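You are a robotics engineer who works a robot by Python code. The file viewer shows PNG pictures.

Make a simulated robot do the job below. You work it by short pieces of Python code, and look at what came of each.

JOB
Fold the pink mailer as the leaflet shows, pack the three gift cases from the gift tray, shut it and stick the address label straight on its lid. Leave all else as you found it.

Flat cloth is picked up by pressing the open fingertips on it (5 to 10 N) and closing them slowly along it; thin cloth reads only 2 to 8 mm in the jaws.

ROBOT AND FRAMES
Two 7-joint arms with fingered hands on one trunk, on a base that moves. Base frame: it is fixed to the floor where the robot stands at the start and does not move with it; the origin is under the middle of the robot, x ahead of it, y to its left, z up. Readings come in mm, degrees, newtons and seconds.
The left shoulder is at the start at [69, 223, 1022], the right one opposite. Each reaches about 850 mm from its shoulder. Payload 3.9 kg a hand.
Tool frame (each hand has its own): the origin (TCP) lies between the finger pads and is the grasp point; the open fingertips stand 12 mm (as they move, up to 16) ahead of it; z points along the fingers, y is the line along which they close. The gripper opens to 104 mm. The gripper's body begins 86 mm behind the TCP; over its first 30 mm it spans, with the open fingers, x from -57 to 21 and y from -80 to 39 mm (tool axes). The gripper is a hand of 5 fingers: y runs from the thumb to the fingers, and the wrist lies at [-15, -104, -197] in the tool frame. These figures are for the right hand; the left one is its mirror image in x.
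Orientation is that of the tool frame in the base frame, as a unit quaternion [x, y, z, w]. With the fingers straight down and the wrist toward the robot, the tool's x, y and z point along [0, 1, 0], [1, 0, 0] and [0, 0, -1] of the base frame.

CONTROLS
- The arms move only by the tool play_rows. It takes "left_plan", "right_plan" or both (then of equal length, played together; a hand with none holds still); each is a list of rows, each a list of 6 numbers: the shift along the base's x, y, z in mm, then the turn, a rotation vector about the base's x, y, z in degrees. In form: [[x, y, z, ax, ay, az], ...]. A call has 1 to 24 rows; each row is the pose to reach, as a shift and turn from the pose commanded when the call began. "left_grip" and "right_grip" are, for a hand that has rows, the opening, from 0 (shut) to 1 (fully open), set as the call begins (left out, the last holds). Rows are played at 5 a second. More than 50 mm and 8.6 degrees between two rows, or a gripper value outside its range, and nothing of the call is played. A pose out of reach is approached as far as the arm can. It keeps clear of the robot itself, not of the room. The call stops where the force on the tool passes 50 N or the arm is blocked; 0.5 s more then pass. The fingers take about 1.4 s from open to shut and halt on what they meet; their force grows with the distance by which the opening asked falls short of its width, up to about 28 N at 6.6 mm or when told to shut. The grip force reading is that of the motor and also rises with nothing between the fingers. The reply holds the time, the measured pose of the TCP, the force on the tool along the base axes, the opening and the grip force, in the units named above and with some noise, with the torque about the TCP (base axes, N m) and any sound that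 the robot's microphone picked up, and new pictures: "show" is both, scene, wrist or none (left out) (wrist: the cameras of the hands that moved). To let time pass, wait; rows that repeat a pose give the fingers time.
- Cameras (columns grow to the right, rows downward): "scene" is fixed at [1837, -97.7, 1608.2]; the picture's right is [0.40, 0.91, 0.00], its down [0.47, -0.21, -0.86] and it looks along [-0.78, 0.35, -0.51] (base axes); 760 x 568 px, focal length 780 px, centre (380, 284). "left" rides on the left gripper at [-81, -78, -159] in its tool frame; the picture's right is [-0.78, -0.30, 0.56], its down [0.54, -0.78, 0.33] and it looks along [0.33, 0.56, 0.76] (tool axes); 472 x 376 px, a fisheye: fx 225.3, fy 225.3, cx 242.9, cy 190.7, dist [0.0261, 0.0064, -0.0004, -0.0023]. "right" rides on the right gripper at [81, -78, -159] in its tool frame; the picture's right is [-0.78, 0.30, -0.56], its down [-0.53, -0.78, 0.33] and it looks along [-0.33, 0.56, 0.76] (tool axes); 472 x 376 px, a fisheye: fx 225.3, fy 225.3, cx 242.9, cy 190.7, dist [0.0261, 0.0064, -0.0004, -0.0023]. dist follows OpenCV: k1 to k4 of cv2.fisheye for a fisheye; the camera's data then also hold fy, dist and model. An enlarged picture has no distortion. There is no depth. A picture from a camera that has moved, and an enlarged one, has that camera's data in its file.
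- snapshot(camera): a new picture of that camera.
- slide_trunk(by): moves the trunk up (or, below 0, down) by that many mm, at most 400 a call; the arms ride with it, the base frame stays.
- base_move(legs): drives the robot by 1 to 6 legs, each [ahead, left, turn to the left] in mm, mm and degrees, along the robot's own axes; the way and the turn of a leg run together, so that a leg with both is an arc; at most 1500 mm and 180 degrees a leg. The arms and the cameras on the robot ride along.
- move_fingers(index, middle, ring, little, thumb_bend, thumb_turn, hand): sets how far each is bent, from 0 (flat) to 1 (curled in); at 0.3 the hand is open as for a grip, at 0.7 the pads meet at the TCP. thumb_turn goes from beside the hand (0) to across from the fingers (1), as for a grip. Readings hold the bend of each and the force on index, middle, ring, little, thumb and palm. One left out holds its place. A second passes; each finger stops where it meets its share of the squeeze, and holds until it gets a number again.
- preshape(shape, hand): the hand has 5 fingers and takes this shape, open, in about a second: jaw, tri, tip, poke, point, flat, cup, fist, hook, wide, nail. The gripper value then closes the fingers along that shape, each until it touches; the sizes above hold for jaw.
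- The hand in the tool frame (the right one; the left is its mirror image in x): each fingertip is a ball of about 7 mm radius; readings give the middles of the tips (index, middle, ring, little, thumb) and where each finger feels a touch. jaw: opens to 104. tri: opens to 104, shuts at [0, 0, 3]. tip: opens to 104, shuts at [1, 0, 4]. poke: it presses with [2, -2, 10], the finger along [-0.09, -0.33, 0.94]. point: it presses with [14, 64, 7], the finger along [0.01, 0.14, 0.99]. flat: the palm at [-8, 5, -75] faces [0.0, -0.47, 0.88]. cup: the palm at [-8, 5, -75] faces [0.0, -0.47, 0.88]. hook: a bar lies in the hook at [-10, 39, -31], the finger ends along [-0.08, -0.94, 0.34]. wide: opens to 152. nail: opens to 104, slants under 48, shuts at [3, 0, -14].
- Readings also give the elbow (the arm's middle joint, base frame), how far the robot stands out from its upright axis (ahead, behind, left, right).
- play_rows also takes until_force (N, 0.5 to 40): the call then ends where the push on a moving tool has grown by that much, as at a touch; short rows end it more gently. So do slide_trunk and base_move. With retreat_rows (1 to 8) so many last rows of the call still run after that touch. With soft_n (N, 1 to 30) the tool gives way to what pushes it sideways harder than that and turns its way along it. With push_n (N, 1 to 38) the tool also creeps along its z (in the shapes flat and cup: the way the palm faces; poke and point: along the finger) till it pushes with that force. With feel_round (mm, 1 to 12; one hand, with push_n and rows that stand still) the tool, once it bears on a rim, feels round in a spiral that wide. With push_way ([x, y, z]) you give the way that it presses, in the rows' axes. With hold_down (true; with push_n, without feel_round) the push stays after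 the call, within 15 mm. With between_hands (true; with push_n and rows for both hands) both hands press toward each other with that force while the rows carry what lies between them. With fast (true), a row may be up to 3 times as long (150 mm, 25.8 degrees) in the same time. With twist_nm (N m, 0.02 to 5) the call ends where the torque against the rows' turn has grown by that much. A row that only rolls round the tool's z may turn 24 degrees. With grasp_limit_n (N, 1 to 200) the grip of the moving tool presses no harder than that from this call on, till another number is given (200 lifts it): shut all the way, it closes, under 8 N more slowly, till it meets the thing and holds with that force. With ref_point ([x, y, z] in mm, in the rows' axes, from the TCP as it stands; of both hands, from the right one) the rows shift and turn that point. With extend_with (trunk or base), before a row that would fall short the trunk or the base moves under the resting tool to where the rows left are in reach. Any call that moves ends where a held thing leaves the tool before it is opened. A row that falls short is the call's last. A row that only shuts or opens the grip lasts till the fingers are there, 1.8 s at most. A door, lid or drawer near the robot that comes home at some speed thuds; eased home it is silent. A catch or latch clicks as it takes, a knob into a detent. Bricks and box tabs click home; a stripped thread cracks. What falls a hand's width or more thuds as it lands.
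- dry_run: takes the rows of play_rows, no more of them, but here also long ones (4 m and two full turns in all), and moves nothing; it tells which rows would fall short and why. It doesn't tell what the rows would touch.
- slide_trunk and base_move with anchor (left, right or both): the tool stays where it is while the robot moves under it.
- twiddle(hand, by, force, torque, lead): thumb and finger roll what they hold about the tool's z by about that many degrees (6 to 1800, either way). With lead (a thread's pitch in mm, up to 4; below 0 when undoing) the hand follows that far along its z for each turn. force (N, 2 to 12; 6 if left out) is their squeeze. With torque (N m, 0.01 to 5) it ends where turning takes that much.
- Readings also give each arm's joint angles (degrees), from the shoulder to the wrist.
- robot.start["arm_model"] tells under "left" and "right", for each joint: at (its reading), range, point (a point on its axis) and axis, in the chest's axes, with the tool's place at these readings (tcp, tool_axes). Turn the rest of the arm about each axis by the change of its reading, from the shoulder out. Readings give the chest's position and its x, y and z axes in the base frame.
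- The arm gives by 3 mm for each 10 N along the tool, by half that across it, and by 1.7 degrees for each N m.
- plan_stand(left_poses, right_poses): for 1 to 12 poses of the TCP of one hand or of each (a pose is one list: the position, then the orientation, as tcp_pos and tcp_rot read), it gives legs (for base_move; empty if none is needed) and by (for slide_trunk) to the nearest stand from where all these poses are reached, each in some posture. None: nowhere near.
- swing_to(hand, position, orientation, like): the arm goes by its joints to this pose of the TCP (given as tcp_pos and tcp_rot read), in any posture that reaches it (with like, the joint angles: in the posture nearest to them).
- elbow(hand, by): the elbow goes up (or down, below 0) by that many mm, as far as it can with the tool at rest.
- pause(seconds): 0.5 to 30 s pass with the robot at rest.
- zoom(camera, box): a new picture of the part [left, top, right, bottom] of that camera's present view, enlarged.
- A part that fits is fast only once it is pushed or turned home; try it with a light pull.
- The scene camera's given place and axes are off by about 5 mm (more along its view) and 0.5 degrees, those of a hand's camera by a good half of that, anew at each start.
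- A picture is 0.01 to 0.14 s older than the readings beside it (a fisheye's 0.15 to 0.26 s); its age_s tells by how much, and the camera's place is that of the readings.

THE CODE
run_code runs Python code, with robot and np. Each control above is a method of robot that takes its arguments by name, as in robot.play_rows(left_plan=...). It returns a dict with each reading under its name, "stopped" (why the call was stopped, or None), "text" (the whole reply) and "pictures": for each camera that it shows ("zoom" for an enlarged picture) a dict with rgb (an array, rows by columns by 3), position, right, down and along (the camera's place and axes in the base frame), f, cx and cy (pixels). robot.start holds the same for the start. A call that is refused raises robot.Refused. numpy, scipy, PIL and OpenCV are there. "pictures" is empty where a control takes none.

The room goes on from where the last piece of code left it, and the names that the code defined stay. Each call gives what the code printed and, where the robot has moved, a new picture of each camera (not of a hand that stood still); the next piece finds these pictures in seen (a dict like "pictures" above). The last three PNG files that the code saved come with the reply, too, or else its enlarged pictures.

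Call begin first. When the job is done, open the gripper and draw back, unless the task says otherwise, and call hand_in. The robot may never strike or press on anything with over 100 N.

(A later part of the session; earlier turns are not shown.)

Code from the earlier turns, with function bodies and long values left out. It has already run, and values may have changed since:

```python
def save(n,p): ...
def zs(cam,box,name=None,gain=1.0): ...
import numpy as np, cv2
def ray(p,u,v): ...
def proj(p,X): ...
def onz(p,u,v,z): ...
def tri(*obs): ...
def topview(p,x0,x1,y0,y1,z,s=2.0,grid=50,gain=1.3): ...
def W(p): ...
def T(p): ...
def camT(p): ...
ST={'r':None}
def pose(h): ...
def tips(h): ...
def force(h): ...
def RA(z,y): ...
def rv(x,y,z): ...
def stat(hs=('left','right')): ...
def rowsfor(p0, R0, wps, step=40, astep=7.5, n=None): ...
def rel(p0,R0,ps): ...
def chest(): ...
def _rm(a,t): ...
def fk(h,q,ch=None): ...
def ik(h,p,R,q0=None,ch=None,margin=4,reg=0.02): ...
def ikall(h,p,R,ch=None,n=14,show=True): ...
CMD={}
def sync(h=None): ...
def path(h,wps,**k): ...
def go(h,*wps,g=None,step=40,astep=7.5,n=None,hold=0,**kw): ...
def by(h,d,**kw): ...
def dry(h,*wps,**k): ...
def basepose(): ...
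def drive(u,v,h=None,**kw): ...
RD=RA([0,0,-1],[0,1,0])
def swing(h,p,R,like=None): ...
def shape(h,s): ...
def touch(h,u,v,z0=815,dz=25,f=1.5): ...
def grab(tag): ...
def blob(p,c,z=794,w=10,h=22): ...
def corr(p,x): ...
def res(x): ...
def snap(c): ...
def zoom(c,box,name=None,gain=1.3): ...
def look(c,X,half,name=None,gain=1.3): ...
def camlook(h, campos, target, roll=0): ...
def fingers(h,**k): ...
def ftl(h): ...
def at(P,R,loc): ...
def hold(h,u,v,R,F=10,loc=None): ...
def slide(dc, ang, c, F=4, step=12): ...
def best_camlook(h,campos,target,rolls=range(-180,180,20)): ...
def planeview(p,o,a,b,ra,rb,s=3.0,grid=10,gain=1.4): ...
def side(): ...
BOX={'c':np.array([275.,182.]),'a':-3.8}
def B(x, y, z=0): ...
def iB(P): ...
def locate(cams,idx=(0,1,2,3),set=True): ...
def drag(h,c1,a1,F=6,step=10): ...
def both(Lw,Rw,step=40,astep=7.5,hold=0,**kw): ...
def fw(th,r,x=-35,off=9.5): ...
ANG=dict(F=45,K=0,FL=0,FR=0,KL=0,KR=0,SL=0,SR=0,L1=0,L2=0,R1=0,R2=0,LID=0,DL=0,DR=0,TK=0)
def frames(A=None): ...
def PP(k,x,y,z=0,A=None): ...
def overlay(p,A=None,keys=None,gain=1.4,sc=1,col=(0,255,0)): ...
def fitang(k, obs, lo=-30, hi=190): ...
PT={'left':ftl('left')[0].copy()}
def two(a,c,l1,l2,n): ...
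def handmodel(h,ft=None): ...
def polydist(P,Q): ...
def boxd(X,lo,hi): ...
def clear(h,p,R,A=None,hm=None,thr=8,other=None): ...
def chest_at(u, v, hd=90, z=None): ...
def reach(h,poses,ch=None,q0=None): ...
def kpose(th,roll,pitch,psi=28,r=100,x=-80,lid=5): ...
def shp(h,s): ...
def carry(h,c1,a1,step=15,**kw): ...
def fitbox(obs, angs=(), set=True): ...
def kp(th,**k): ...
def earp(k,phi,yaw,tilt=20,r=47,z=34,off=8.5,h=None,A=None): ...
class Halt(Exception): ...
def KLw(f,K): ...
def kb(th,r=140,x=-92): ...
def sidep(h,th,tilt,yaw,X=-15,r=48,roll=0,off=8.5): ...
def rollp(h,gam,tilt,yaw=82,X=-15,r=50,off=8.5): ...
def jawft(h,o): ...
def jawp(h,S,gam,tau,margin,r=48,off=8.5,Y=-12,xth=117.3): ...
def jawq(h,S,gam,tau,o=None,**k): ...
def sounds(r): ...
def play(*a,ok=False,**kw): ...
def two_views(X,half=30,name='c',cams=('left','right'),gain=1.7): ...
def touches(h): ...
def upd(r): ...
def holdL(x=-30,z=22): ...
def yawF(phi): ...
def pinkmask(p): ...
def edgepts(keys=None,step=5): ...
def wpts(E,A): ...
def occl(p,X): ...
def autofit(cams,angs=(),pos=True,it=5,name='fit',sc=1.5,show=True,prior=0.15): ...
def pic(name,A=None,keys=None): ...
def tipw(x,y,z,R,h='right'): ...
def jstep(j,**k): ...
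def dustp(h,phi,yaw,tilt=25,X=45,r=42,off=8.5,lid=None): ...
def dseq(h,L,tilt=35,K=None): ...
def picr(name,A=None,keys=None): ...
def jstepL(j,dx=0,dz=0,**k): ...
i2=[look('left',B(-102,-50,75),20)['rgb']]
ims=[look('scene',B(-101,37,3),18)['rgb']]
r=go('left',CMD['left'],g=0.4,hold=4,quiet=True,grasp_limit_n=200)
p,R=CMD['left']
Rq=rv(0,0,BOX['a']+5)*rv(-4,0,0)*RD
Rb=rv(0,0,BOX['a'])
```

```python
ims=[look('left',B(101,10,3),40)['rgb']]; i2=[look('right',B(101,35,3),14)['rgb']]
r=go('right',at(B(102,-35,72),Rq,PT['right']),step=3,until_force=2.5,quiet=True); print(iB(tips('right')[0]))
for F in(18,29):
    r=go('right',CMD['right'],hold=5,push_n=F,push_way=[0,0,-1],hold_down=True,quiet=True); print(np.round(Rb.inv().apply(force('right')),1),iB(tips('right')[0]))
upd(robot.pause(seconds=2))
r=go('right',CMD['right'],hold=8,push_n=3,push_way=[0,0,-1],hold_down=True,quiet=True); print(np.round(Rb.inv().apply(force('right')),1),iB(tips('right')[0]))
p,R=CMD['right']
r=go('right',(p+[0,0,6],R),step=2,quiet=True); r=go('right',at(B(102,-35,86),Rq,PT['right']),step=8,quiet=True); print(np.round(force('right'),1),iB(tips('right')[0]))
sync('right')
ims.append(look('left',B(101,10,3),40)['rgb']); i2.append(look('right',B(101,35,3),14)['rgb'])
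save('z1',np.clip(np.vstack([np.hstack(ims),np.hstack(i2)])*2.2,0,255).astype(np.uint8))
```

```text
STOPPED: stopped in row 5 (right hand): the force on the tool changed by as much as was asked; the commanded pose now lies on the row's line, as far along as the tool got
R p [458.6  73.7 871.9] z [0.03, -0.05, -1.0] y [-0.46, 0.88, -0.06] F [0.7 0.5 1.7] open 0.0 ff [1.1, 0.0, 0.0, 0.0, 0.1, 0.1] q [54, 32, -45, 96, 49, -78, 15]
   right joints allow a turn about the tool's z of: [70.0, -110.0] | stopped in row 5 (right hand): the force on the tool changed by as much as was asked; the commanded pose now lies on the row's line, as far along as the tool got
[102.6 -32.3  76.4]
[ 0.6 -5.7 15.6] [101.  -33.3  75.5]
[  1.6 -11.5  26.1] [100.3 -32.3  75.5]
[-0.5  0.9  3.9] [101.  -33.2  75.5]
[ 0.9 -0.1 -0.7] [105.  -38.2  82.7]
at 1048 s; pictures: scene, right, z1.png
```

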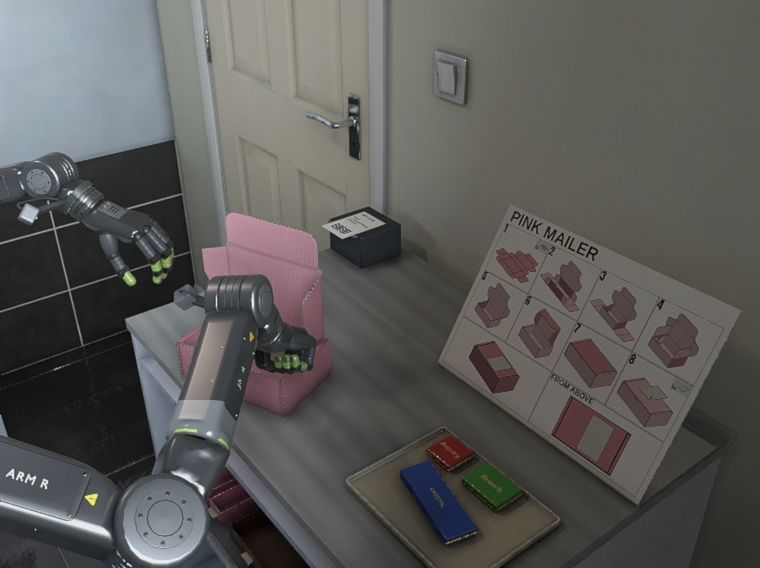

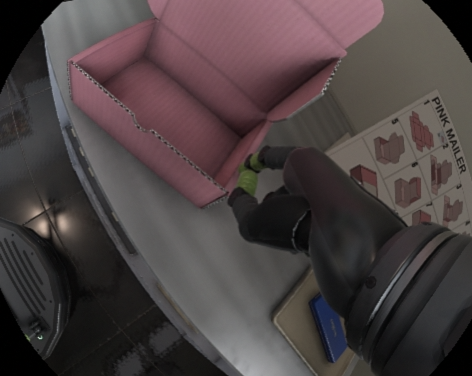

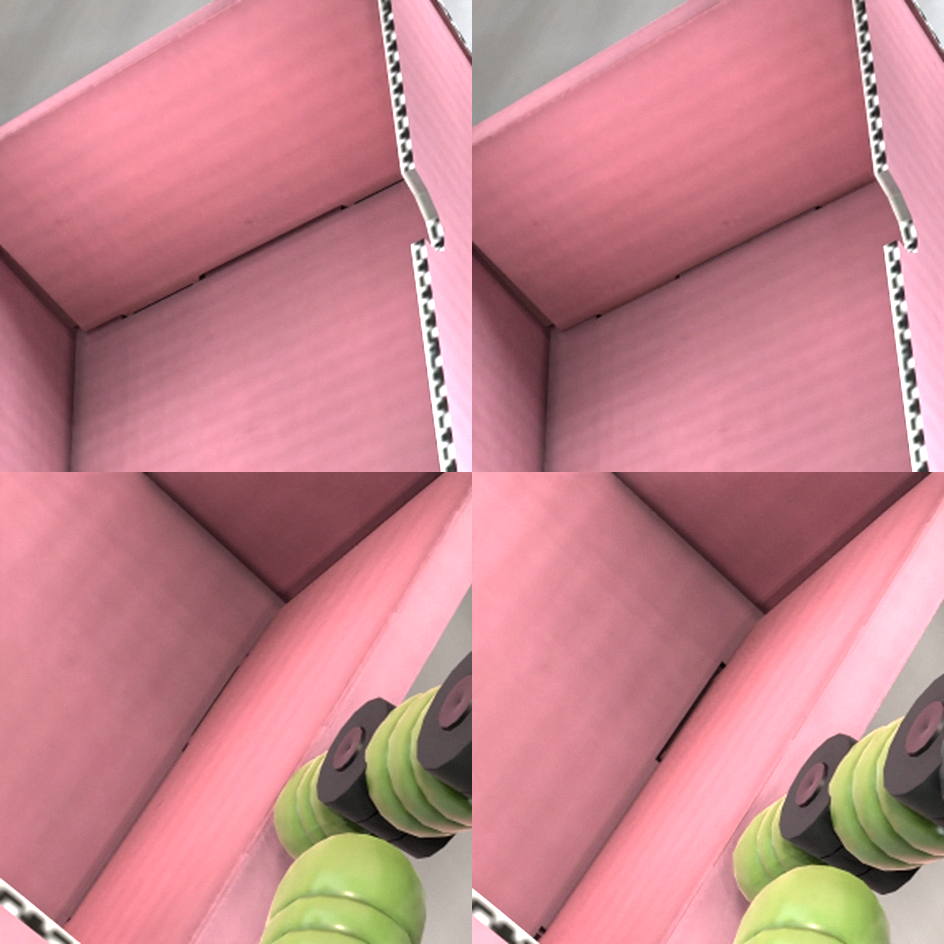

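```python
ANG.update(R1=90,R2=90)
go('right',at(B(102,-40,115),Rq,PT['right']),(B(60,-110,140),Rb*RD),step=25,quiet=True)
drive(290,-440); sync()
shape('right','jaw'); sync('right')
shape('left','point'); sync('left')
RHd=Rb*RD
go('right',(B(15,-68,110),RHd),g=0.4,quiet=True)
fingers('right',index=.55,middle=.55,ring=.55,little=.55,thumb_bend=.1,thumb_turn=.85)
fingers('right',index=.55,middle=.55,ring=.55,little=.55,thumb_bend=.1,thumb_turn=.85)
autofit([snap('left'),snap('right'),snap('scene')],angs=('LID','DR','DL'),it=4,sc=1.3); Rb=rv(0,0,BOX['a'])
hmL=handmodel('left')
Rd=rv(0,0,BOX['a']-90)*rv(35,0,0)*RD
ANG['DL']=0
w0,_=dustp('left',-25,92,38)
Wd=[tipw(-190,20,120,Rd,'left'),tipw(-190,98,116,w0[1],'left'),w0]
reach('left',Wd+[dustp('left',f,y,35)[0] for f,y in((40,87),(127,76))])
dry('left',*Wd);
```

```text
base [ 286.4 -438.8   89.8] None [580.0, 386.0, 578.0, 442.0]
box [307.5 114.7] 21.0 {'LID': -0.6, 'DR': 85.0, 'DL': 0.6} n [312, 217, 246] med 1.49
   [30, 49, -24, 87, 118, -60, -72] 0.0 0.0 elbow [-176. -295.  958.]
   [46, 38, -27, 57, 119, -74, -84] 0.0 0.0 elbow [-129. -219.  966.]
   [47, 33, -29, 59, 116, -68, -81] 0.0 0.0 elbow [-105. -204.  959.]
   [36, 41, -29, 83, 111, -55, -67] 0.0 0.0 elbow [-145. -260.  947.]
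   [32, 39, -32, 97, 88, -38, -42] 0.0 0.0 elbow [-135. -274.  927.]
every row is in reach
at 1056 s; pictures: scene, right, left, fit.png
```

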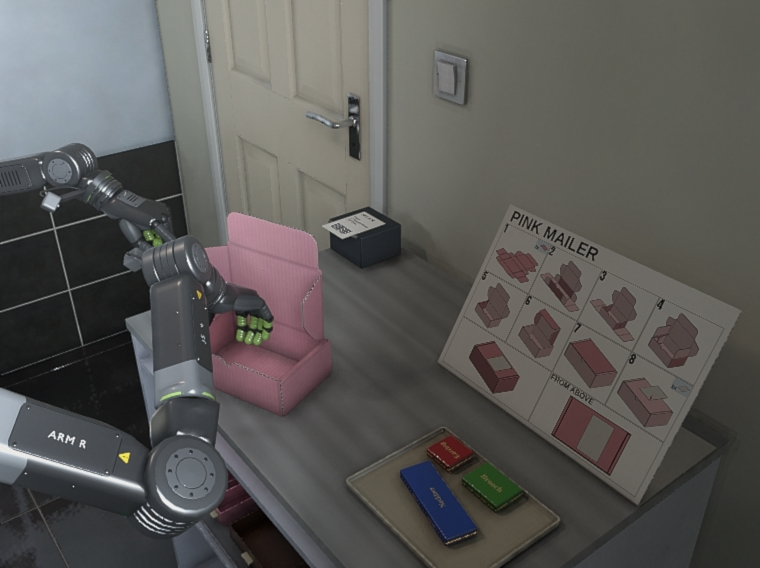

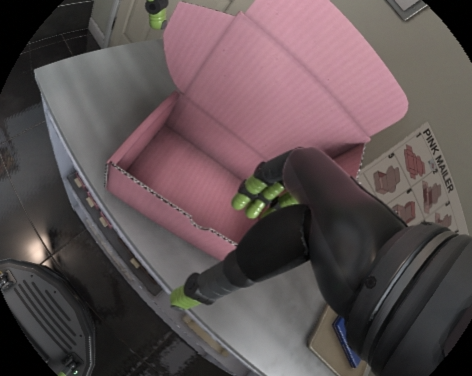

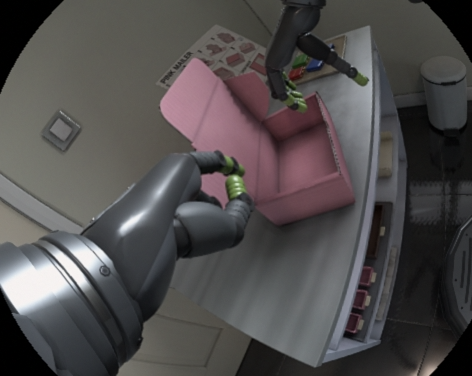

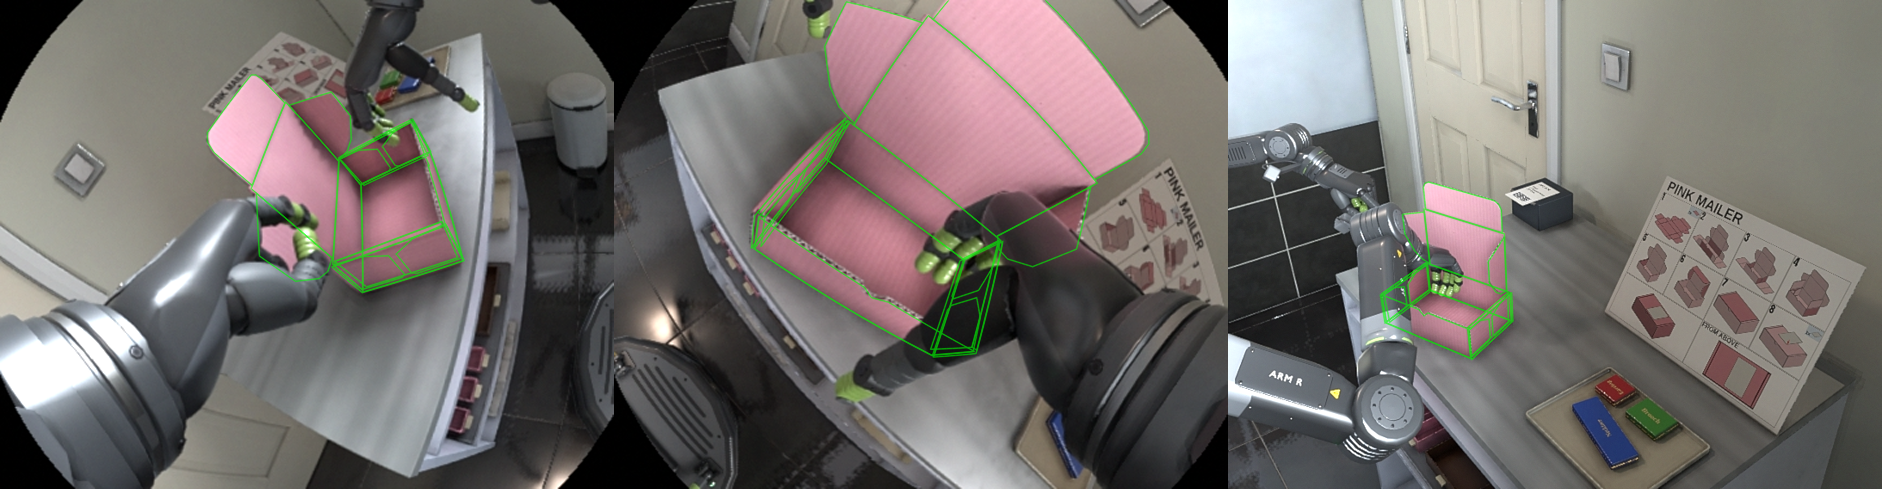

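```python
print(iB(tips('left')[0]))
locH=ftl('right')[:2].mean(0); RHd=Rb*RD
P=B(5,-44,0)
go('right',at(B(5,-44,60),RHd,locH),quiet=True)
hold('right',P[0],P[1],RHd,F=22,loc=locH)
oth=(handmodel('right'),*pose('right'))
for w in path('left',Wd,step=15): 
    c=clear('left',*w,hm=hmL,other=oth)
    if c: print(iB(w[0]+w[1].apply(PT['left'])).round(),c)
go('left',*Wd,step=25)
go('left',*dseq('left',[(-10,90,90,0),(0,90,90,1),(12,89,90.5,3),(25,88,90.5,4),(40,87,90.5,5),(55,85,90.5,5)]),step=10)
picr('a',{'DL':55,'LID':5})
```

```text
[-143.    16.5  169.7]
R p [335.6  49.4 803.3] z [-0.02, 0.03, -1.0] y [-0.36, 0.93, 0.03] F [ 3.7 -5.1 21.7] open 88.5 ff [14.8, 7.4, 0.0, 0.0, 0.0, 0.0] q [43, 25, -54, 106, 24, -76, 38]
   right joints allow a turn about the tool's z of: [70.0, -190.0]
[320.4  71.8 800.5]
L p [100.6 148.7 866.5] z [0.58, 0.2, -0.79] y [0.74, 0.26, 0.62] F [ 0.  -0.7 -0.9] open 0.0 ff [0.1, 0.0, 0.0, 0.1, 0.0, 0.0] q [50, 38, -39, 61, 125, -64, -83]
   left joints allow a turn about the tool's z of: [50.0, -40.0]
L p [124.4  86.6 867. ] z [0.52, 0.26, -0.82] y [0.73, 0.36, 0.58] F [-1.9  1.3 -0.5] open 0.0 ff [2.5, 0.1, 0.0, 0.1, 0.0, 0.0] q [39, 49, -42, 90, 119, -42, -67]
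   left joints allow a turn about the tool's z of: [140.0, -20.0]
at 1066 s; pictures: scene, right, left, a.png
```

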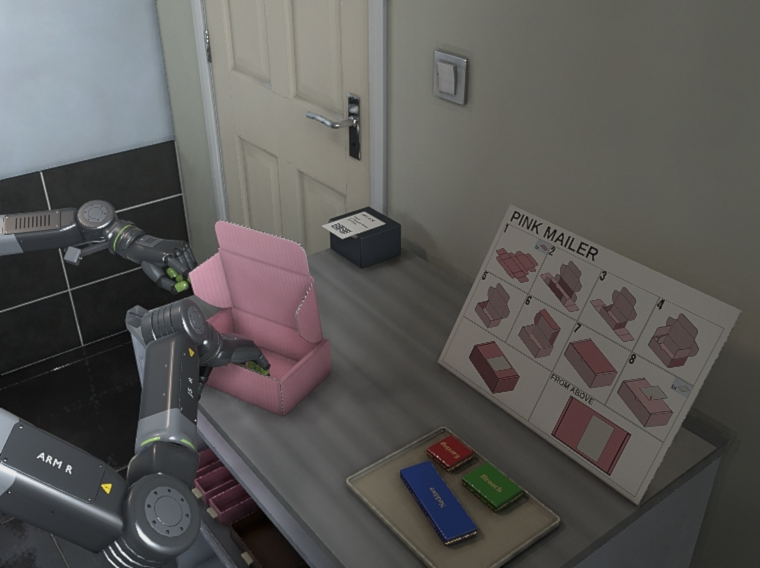

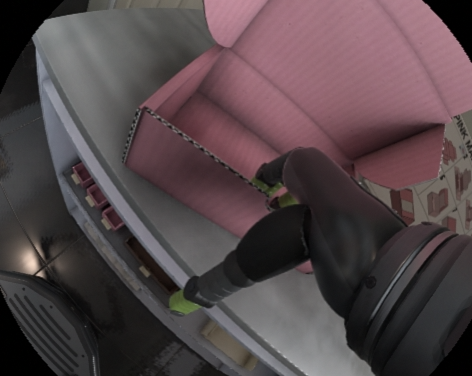

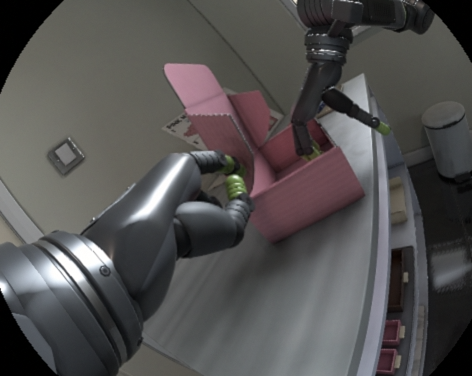

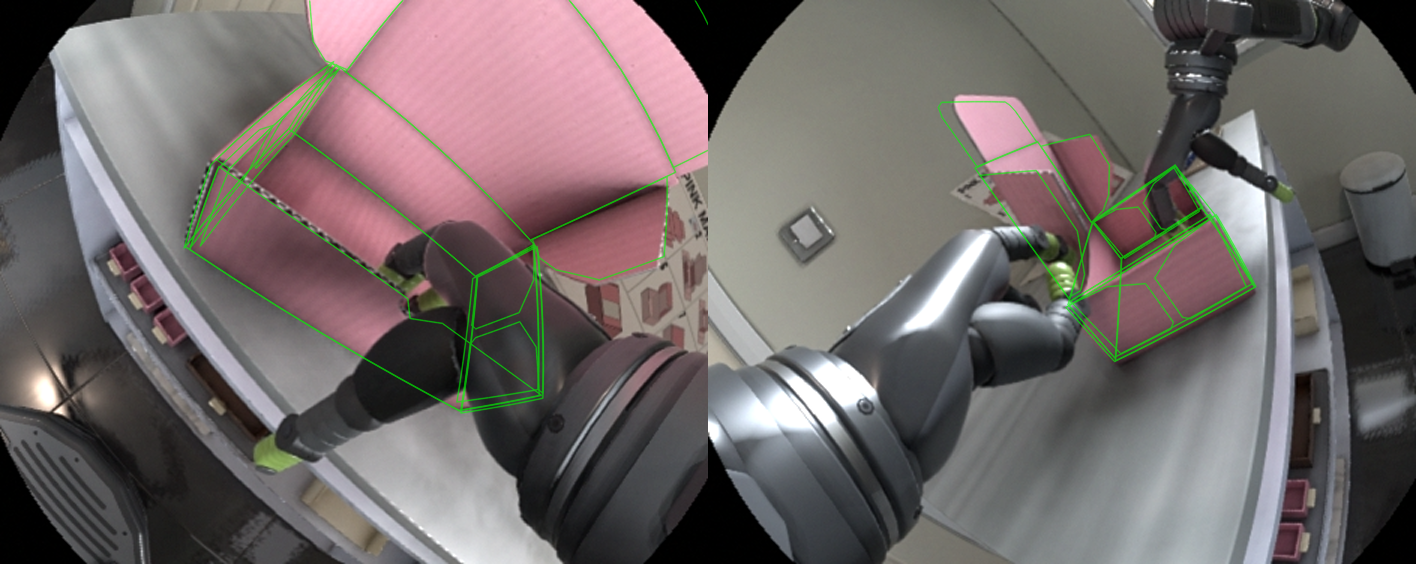

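```python
go('left',*dseq('left',[(68,84,90.5,6),(80,83,90.5,6),(92,82,90.5,5),(104,80,90.5,4),(116,78,90,3),(126,76,90,2)]),step=10,hold=2)
picr('a',{'DL':126,'LID':2})
go('left',*dseq('left',[(112,78,90,3),(95,80,90,3),(78,80,90,3)]),step=12)
go('left',tipw(-180,0,120,rv(0,0,BOX['a']-75)*rv(30,0,0)*RD,'left'),step=20)
ANG.update(DL=90,LID=2,K=90)
autofit([snap('left'),snap('right'),snap('scene')],angs=('LID','DL','DR'),it=4,sc=1.3)
```

```text
L p [173.8  88.6 868.1] z [0.47, 0.33, -0.82] y [0.67, 0.47, 0.58] F [-2.2 -1.4 -0.2] open 0.0 ff [2.1, 0.1, 0.1, 0.0, 0.0, 0.1] q [44, 50, -54, 99, 102, -23, -44]
   left joints allow a turn about the tool's z of: [160.0, 0.0]
L p [139.9  79.9 869.3] z [0.5, 0.29, -0.82] y [0.7, 0.42, 0.58] F [ 0.3 -0.7  0.1] open 0.0 ff [0.0, 0.1, 0.1, 0.0, 0.0, 0.1] q [40, 52, -47, 96, 115, -32, -59]
   left joints allow a turn about the tool's z of: [150.0, -10.0]
L p [ 86.   26.8 878.1] z [0.41, 0.3, -0.86] y [0.7, 0.51, 0.5] F [ 0.7  0.  -0.3] open 0.0 ff [0.0, 0.1, 0.1, 0.1, 0.1, 0.0] q [34, 68, -46, 110, 112, -25, -50]
   left joints allow a turn about the tool's z of: [170.0, 0.0]
box [307.8 114.3] 20.8 {'LID': 0.2, 'DL': 85.1, 'DR': 84.9} n [313, 177, 288] med 1.19
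at 1073 s; pictures: scene, left, a.png, fit.png
```

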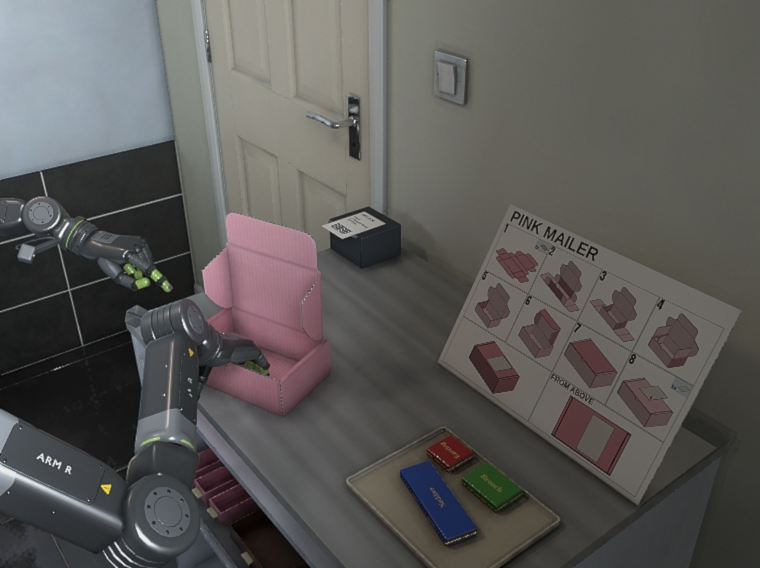

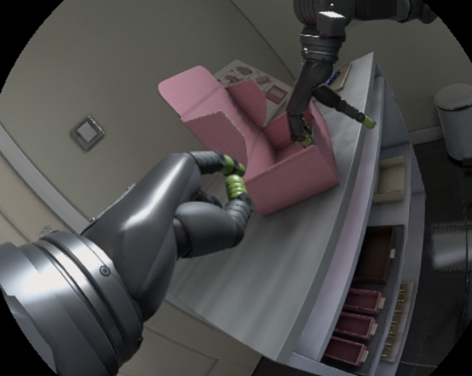

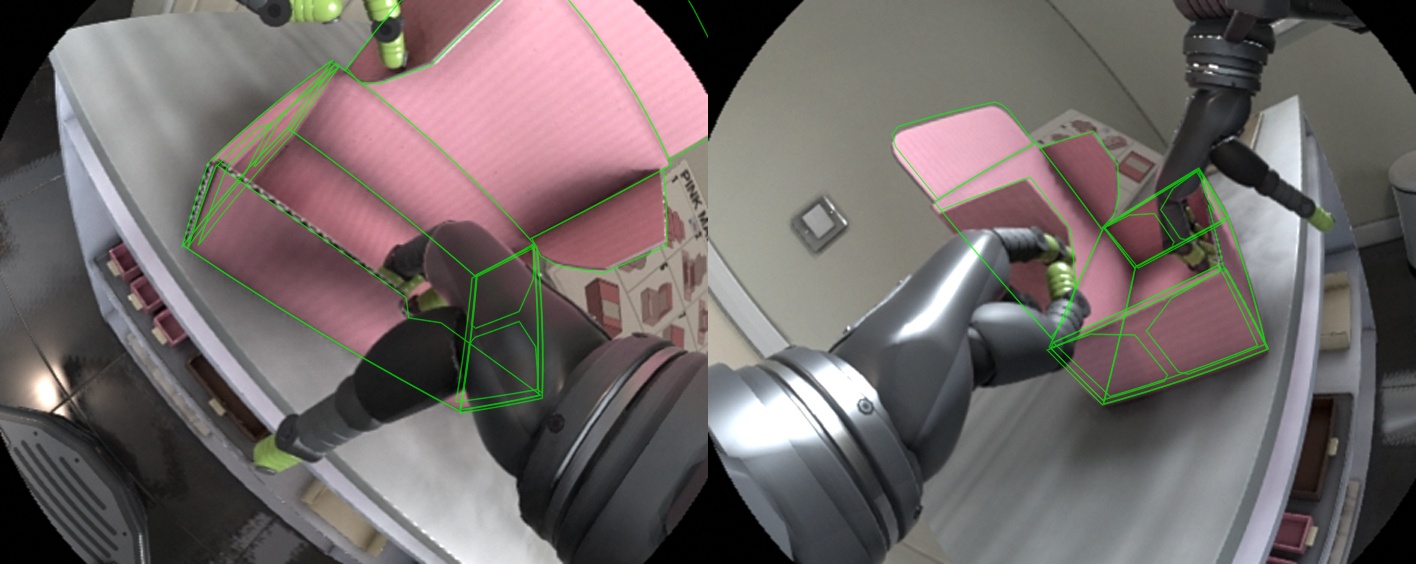

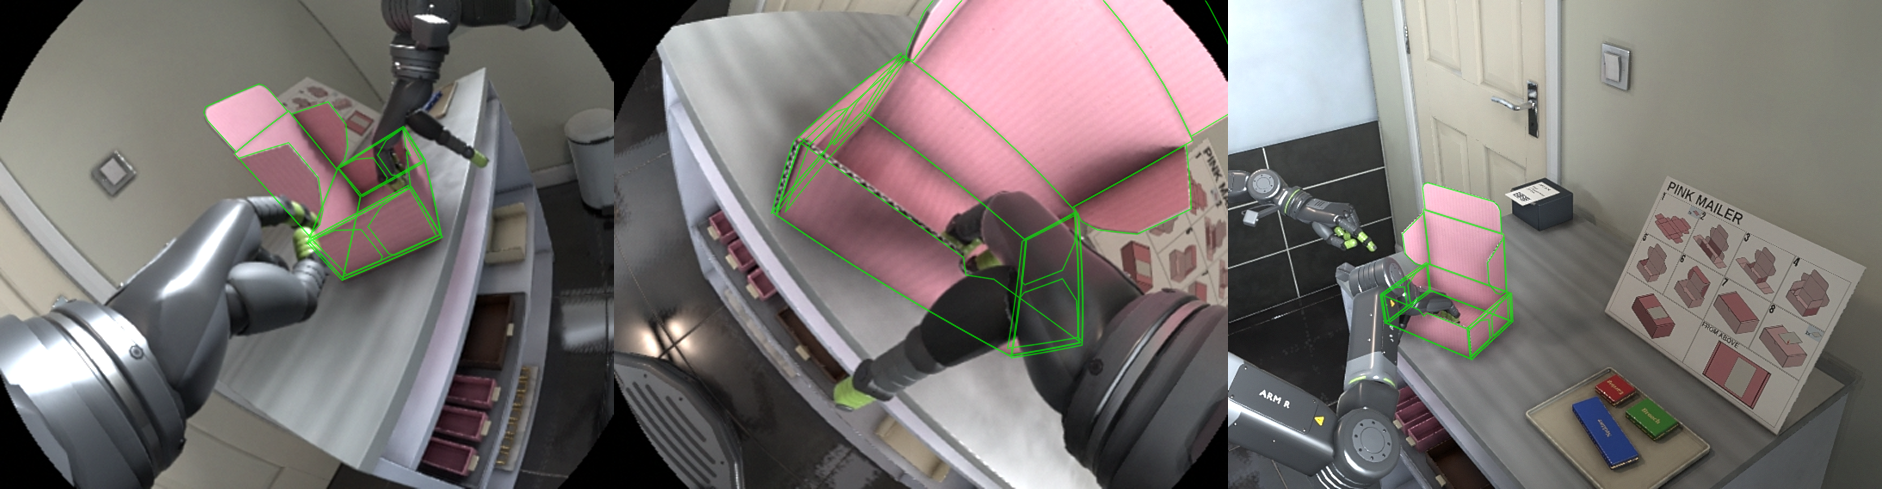

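```python
p,R=CMD['right']
go('right',(np.r_[pose('right')[0][:2],830],R),step=6,quiet=True); sync('right')
p,R=CMD['right']; go('right',(p+[0,0,90],R),(np.array([480,10,930.]),rv(0,0,15)*RD),step=30,g=0.7,quiet=True)
go('left',(np.array([-70,-30,930.]),rv(0,0,-45)*rv(25,0,0)*RD),step=30,quiet=True)
drive(400,-400); sync()
go('right',(np.array([760,175,930.]),rv(0,0,0)*RD),step=35)
c1=look('right',[715,195,805],135,'z1',gain=1.6)
c2=look('scene',[715,195,805],125,'z2',gain=1.6)
```

```text
base [ 404.3 -402.6   89.8] None [523.0, 388.0, 612.0, 529.0]
R p [761.6 173.9 927. ] z [-0.0, -0.0, -1.0] y [-0.0, 1.0, -0.0] F [ 1.3 -0.8  0.7] open 76.0 ff [0.0, 0.0, 0.1, 0.0, 0.0, 0.0] q [51, 49, -29, 92, 49, -80, 20]
   right joints allow a turn about the tool's z of: [70.0, -100.0]
at 1083 s; pictures: scene, right, left, z1.png, z2.png
```

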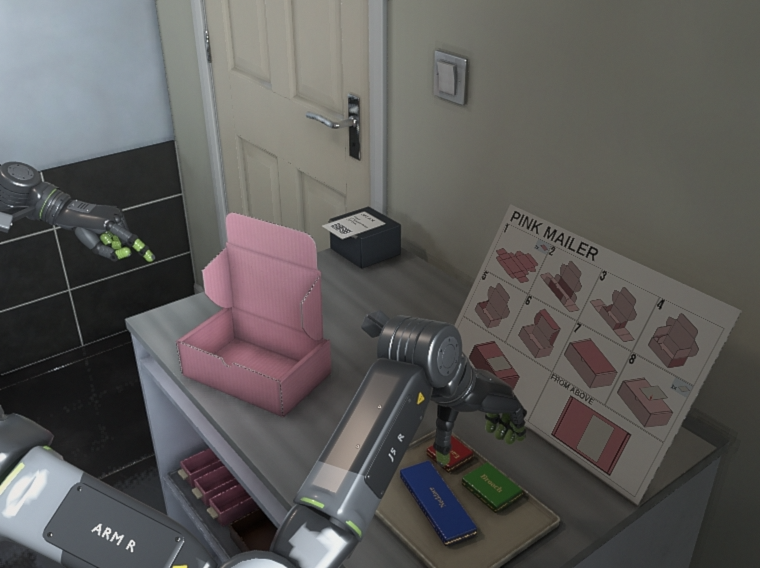

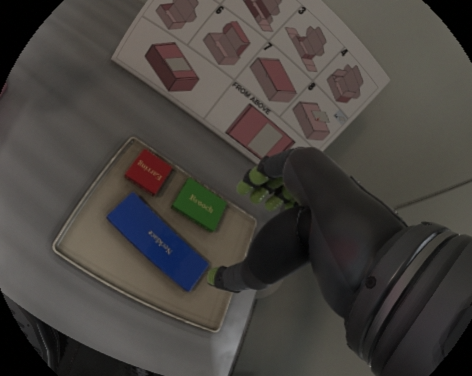

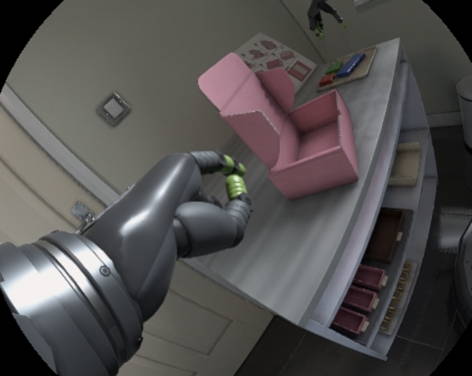

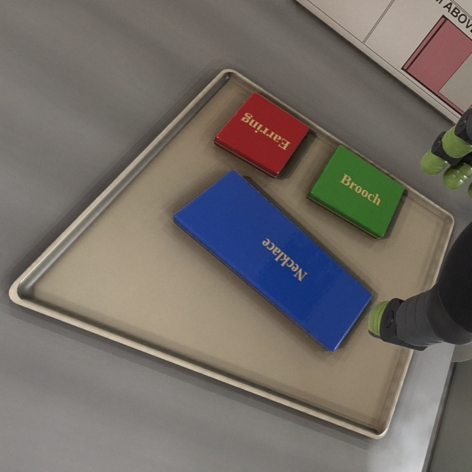

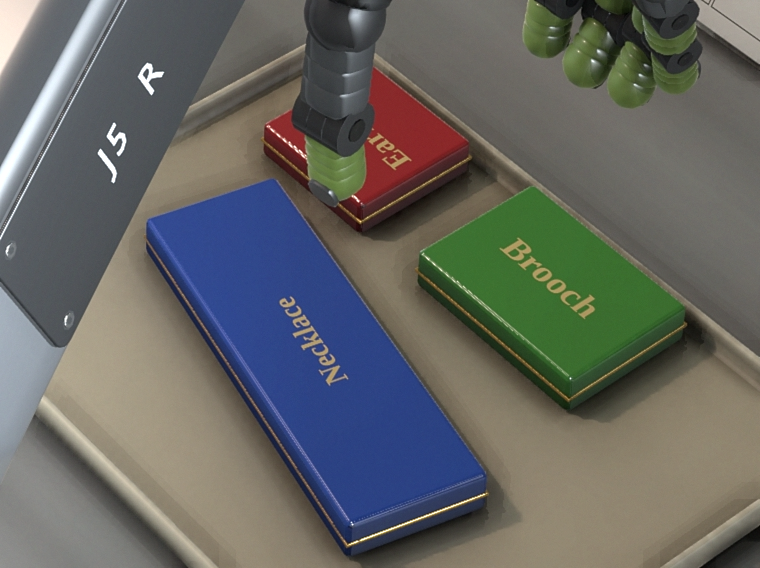

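```python
OB={'blue':([(233,170),(173,217),(333,351),(372,294)],[(276,180),(147,222),(350,524),(486,476)]),
'green':([(340,145),(308,194),(383,236),(405,188)],[(529,187),(419,254),(570,381),(685,310)]),
'red':([(255,93),(215,137),(277,173),(309,127)],[None,(264,125),(361,205),(469,143)])}
for k,(a,b) in OB.items():
    print(k)
    for i in range(4):
        if b[i]: print('  ',tri((c1,*a[i]),(c2,*b[i])))
for k,t,bt in(('blue',(350,524),(350,555)),('green',(570,381),(570,409)),('red',(361,205),(361,231))):
    P=onz(c2,*t,808); zs_=np.arange(780,808,.25); e=[np.linalg.norm(proj(c2,np.r_[P[:2],z])[0]-bt) for z in zs_]; print(k,'height',808-zs_[np.argmin(e)])
```

```text
blue
   (array([663.3, 196.7, 811.4]), [1.3, 1.3])
   (array([651.8, 152. , 810.5]), [1.6, 1.6])
   (array([783.8, 120.5, 810.4]), [1.1, 1.1])
   (array([794.8, 165.6, 809.7]), [1.7, 1.7])
green
   (array([717.3, 259.2, 812.9]), [1.6, 1.6])
   (array([715.8, 210.5, 810.4]), [0.4, 0.4])
   (array([784.3, 210.5, 811.2]), [1.3, 1.3])
   (array([785.6, 259.8, 811.5]), [1.3, 1.3])
red
   (array([641.2, 210.8, 811.6]), [1.4, 1.4])
   (array([688.5, 211.4, 810.9]), [1.2, 1.2])
   (array([689.3, 258.8, 811.4]), [1.2, 1.2])
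blue height 13.25
green height 12.0
red height 11.5
at 1083 s; pictures: none, as the robot has not moved
```

```python
CASE={}
for k,(a,b) in OB.items():
    P=np.array([onz(c1,*q,811)[:2] for q in a]); c=P.mean(0); ex=(P[2]-P[1]+P[3]-P[0])/2; ey=(P[0]-P[1]+P[3]-P[2])/2
    CASE[k]=dict(c=c,a=np.degrees(np.arctan2(ex[1],ex[0])),L=np.linalg.norm(ex),W=np.linalg.norm(ey)); print(k,CASE[k],np.degrees(np.arctan2(-ey[0],ey[1])))
cr=snap('right')
save('t1',topview(c1,580,880,60,310,811,s=3.0,grid=20,gain=1.6))
save('t2',topview(c2,580,880,60,310,798,s=3.0,grid=20,gain=1.6))
```

```text
blue {'c': array([723.9, 159.9]), 'a': np.float64(-13.484301966381095), 'L': np.float64(135.1214039314466), 'W': np.float64(46.54974957577597)} -13.677548595149323
green {'c': array([751.3, 236.6]), 'a': np.float64(0.32751205248816756), 'L': np.float64(68.67970344580313), 'W': np.float64(50.73348708999646)} -1.96887720039476
red {'c': array([665.8, 236.3]), 'a': np.float64(0.6349663024719837), 'L': np.float64(46.883755030664425), 'W': np.float64(47.58410531238281)} -1.2307896185924183
at 1083 s; pictures: t1.png, t2.png
```

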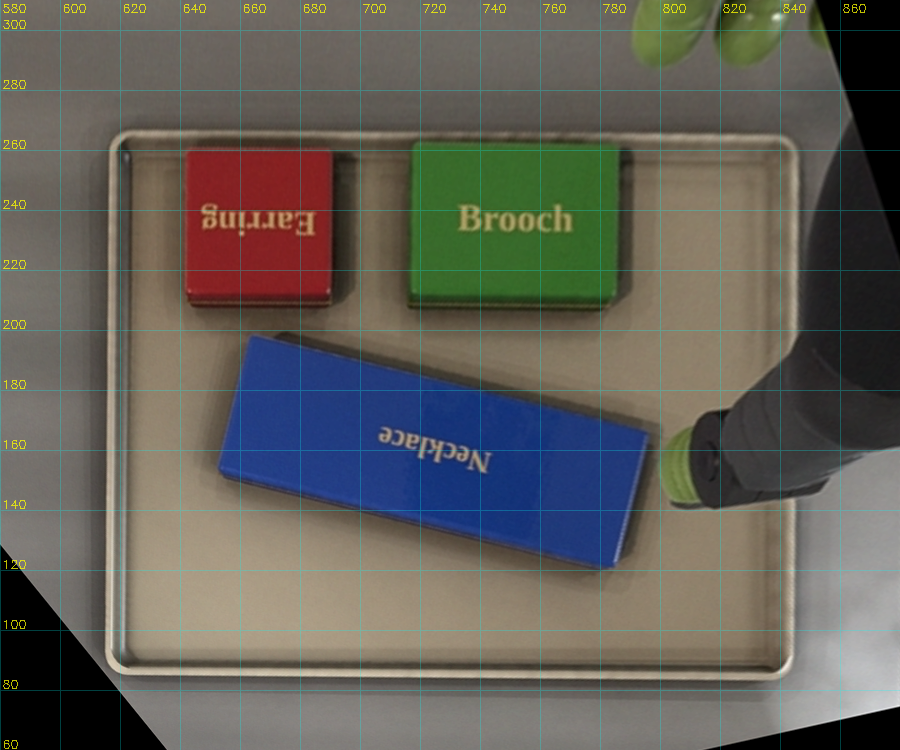

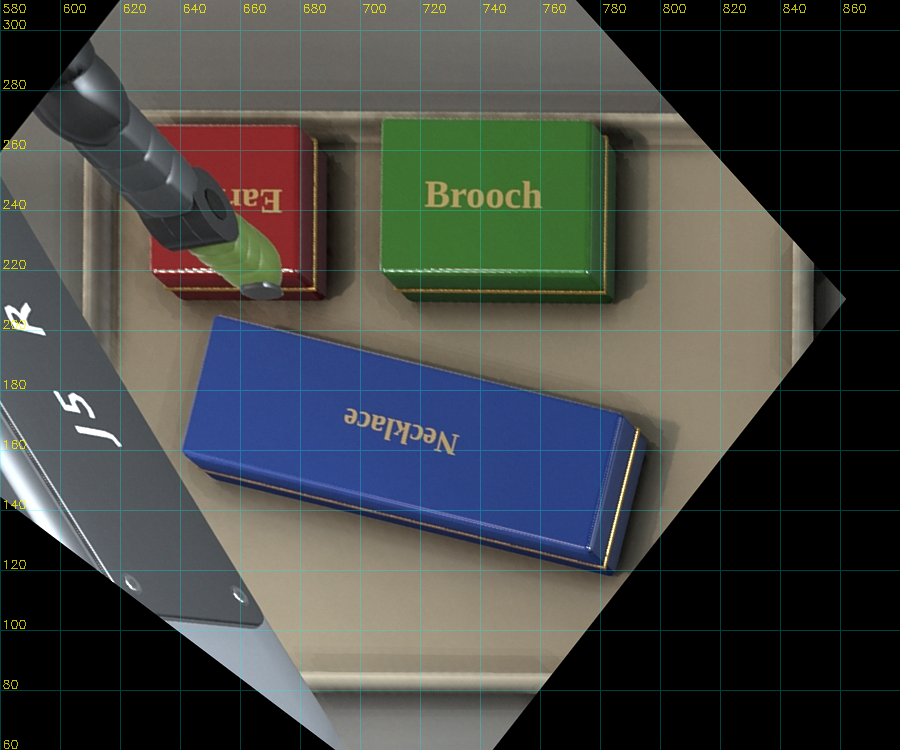

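```python
ANG.update(K=90,LID=0,DL=85,DR=85,F=90)
Rb=rv(0,0,BOX['a'])
for o,x,y,t in((56,-52,4,0),(56,-52,8,0),(54,30,4,0),(54,42,4,0),(54,5,-10,0),(54,5,-14,-5)):
    print(o,x,y,t,clear('right',B(x,y,15),Rb*rv(t,0,0)*RD,hm=handmodel('right',jawft('right',o))))
C=CASE['blue']; Rg=rv(0,0,C['a'])*RD
go('right',(np.r_[C['c'],860],Rg),g=60/104,step=25,quiet=True)
go('right',(np.r_[C['c'],830],Rg),step=15,quiet=True)
z=look('right',np.r_[C['c'],812],70,'z1',gain=1.8); z=look('scene',np.r_[C['c'],812],80,'z2',gain=1.6)
```

```text
56 -52 4 0 {'B:ringD': 5, 'B:idxD': 2, 'B:thD': 2, 'B:midD': 1, 'F:th': 3, 'K:mid': -1, 'K:ring': 3, 'K:idx': 2, 'K:midD': 8, 'LID:mid': 7, 'table:idxD': 4, 'table:thD': 5, 'table:midD': 4}
56 -52 8 0 {'B:ringD': 5, 'B:idxD': 2, 'B:thD': 2, 'B:midD': 1, 'F:th': 7, 'K:mid': -5, 'K:ring': -1, 'K:lit': 5, 'K:midD': 4, 'K:litD': 7, 'K:ringD': 5, 'K:idx': -2, 'K:idxD': 5, 'LID:mid': 3, 'LID:ring': 5, 'LID:idx': 6, 'LID:lit': 5, 'table:idxD': 4, 'table:thD': 5, 'table:midD': 4}
54 30 4 0 {'B:ringD': 5, 'B:idxD': 2, 'B:thD': 2, 'B:midD': 1, 'F:th': 4, 'K:mid': -1, 'K:ring': 3, 'K:idx': 3, 'LID:mid': 8, 'table:idxD': 4, 'table:thD': 5, 'table:midD': 4}
54 42 4 0 {'B:ringD': 5, 'B:idxD': 2, 'B:thD': 2, 'B:midD': 1, 'F:th': 4, 'K:mid': -1, 'K:ring': 3, 'K:idx': 3, 'R1:lit': 7, 'R2:litD': 8, 'R2:lit': 7, 'LID:mid': 8, 'DR:palm': 7, 'DR:lit': 5, 'table:idxD': 4, 'table:thD': 5, 'table:midD': 4}
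54 5 -10 0 {'B:ringD': 5, 'B:idxD': 2, 'B:thD': 2, 'B:midD': 1, 'F:thD': 7, 'F:th': -7, 'table:idxD': 4, 'table:thD': 5, 'table:midD': 4}
54 5 -14 -5 {'B:ringD': 2, 'B:idxD': -1, 'B:thD': 5, 'B:midD': -2, 'F:thD': 5, 'F:th': -4, 'table:ringD': 5, 'table:idxD': 2, 'table:thD': 8, 'table:midD': 1}
at 1085 s; pictures: scene, right, z1.png, z2.png
```

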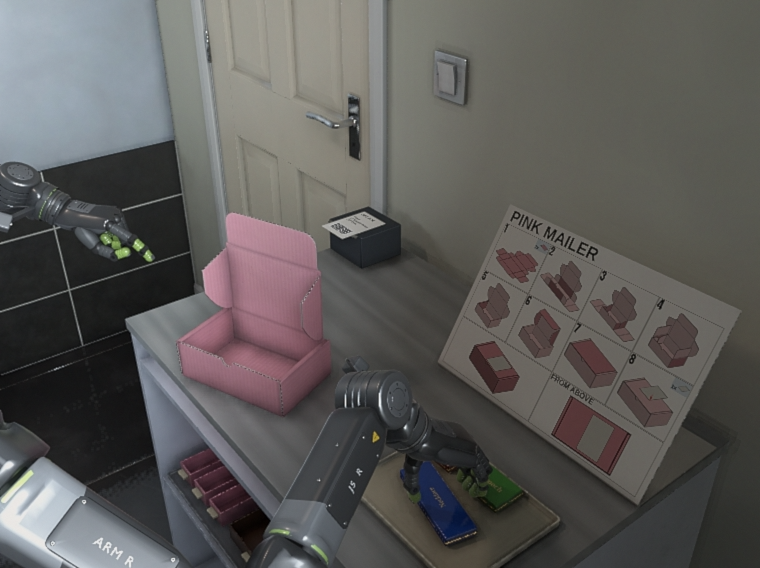

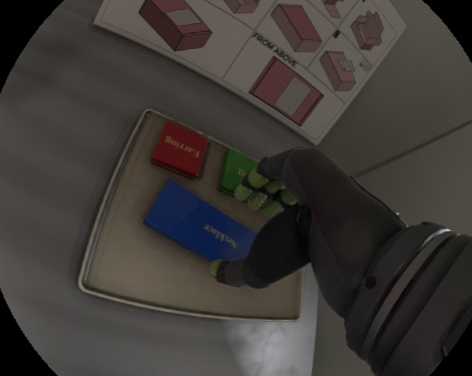

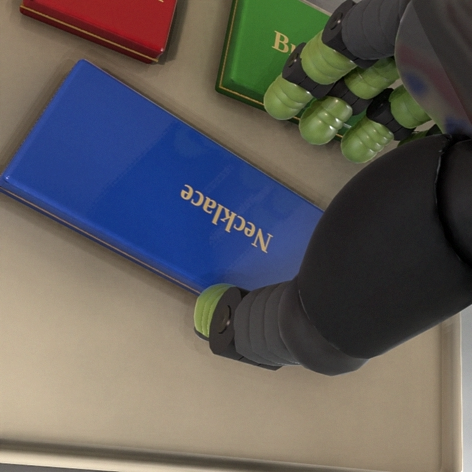

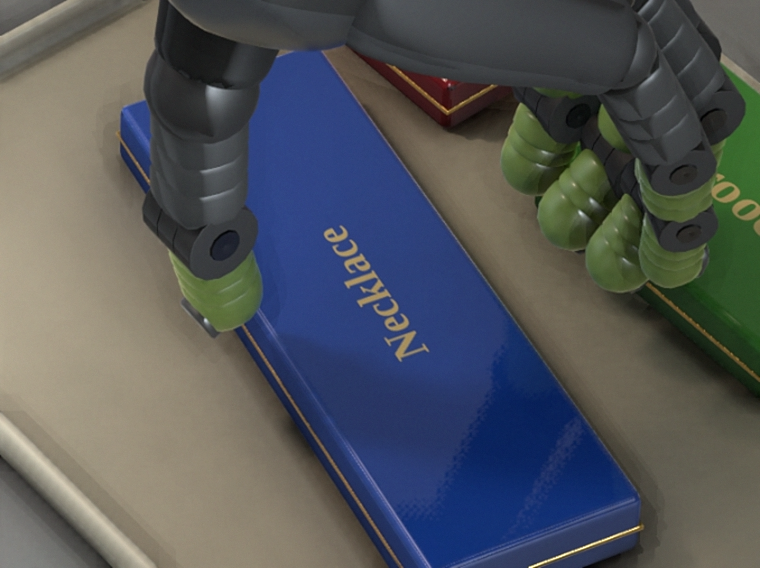

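```python
r=go('right',(np.r_[C['c'],800],Rg),step=3,until_force=3,quiet=True); print(pose('right')[0],tips('right')[:,2],r['right_finger forces'])
p,R=CMD['right']; zg=pose('right')[0][2]+1.5
go('right',(np.r_[C['c'],zg],Rg),quiet=True)
r=go('right',CMD['right'],g=0,hold=5,grasp_limit_n=9)
z=look('scene',np.r_[C['c'],812],80,'z2',gain=1.6)
```

```text
STOPPED: stopped in row 10 (right hand): the force on the tool changed by as much as was asked; the commanded pose now lies on the row's line, as far along as the tool got
R p [725.7 159.5 805.1] z [0.0, 0.01, -1.0] y [0.23, 0.97, 0.01] F [ 0.2 -0.6  1.6] open 61.2 ff [0.1, 0.9, 0.0, 0.0, 0.4, 0.1] q [38, 43, -34, 94, 28, -73, 42]
   right joints allow a turn about the tool's z of: [130.0, -120.0] | stopped in row 10 (right hand): the force on the tool changed by as much as was asked; the commanded pose now lies on the row's line, as far along as the tool got
[725.7 159.5 805.1] [800.8 801.6 803.7 818.7 801.7] [0.1, 0.9, 0.0, 0.0, 0.4, 0.1]
R p [723.1 159.7 807.9] z [-0.0, 0.0, -1.0] y [0.23, 0.97, 0.0] F [-0.3 -0.3  1. ] open 41.3 ff [5.2, 2.3, 1.4, 0.0, 8.9, 0.0] q [39, 43, -34, 94, 29, -74, 42]
   right joints allow a turn about the tool's z of: [130.0, -120.0]
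at 1091 s; pictures: scene, right, z2.png
```

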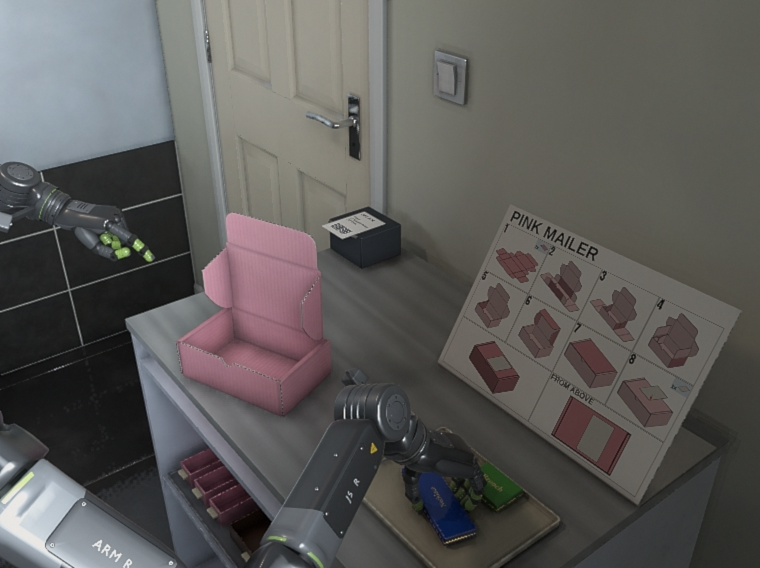

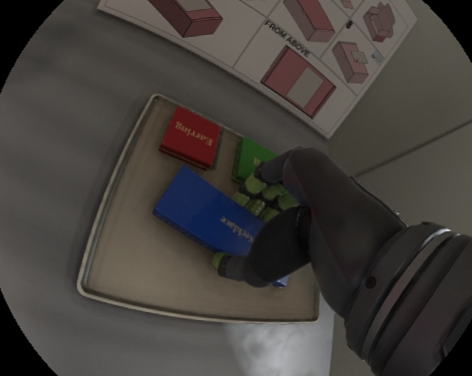

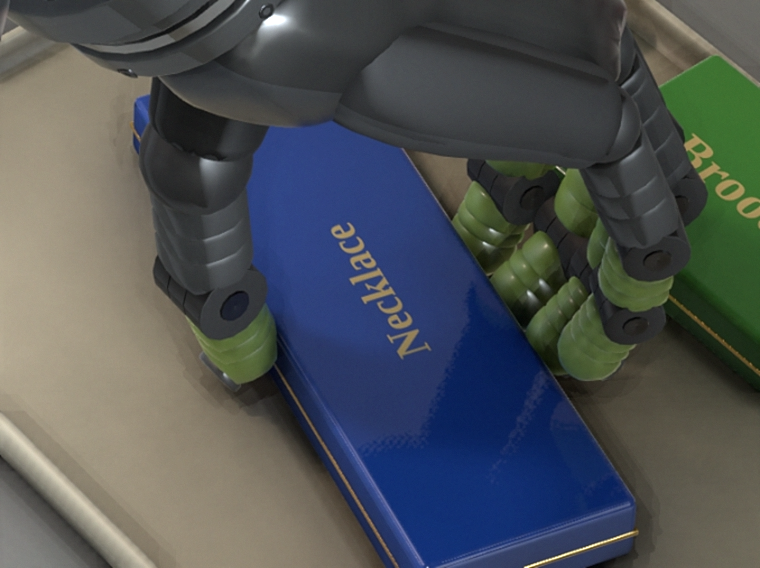

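```python
p,R=CMD['right']; Rg0=rv(0,0,-3)*RD
go('right',(p+[0,0,8],R),(np.array([732,134,zg+8]),Rg0),step=8,quiet=True); upd(robot.pause(seconds=0.6)); print('mean',ST['r'].get('right_mean force'))
go('right',(np.array([732,134,zg-3]),Rg0),step=2,until_force=1.5,quiet=True)
go('right',CMD['right'],g=60/104,hold=3,quiet=True)
p,R=CMD['right']; go('right',(p+[0,0,40],R),step=15,quiet=True)
G=CASE['green']; RDg=rv(0,0,0)*RD
go('right',(np.r_[G['c']+[2,0],850],RDg),(np.r_[G['c']+[2,0],832],RDg),g=63/104,step=25,quiet=True)
z=look('right',np.r_[G['c'],812],70,'z1',gain=1.8); z=look('scene',np.r_[G['c'],812],80,'z2',gain=1.6)
```

```text
mean [0.22, 0.04, -0.66]
STOPPED: stopped in row 6 (right hand): the force on the tool changed by as much as was asked; the commanded pose now lies on the row's line, as far along as the tool got
R p [731.3 134.3 808.3] z [0.0, -0.0, -1.0] y [0.05, 1.0, -0.0] F [-0.2  0.8 -0.6] open 41.3 ff [5.2, 2.4, 1.5, 0.0, 9.0, 0.0] q [35, 49, -32, 98, 37, -69, 33]
   right joints allow a turn about the tool's z of: [80.0, -130.0] | stopped in row 6 (right hand): the force on the tool changed by as much as was asked; the commanded pose now lies on the row's line, as far along as the tool got
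at 1099 s; pictures: scene, right, z1.png, z2.png
```

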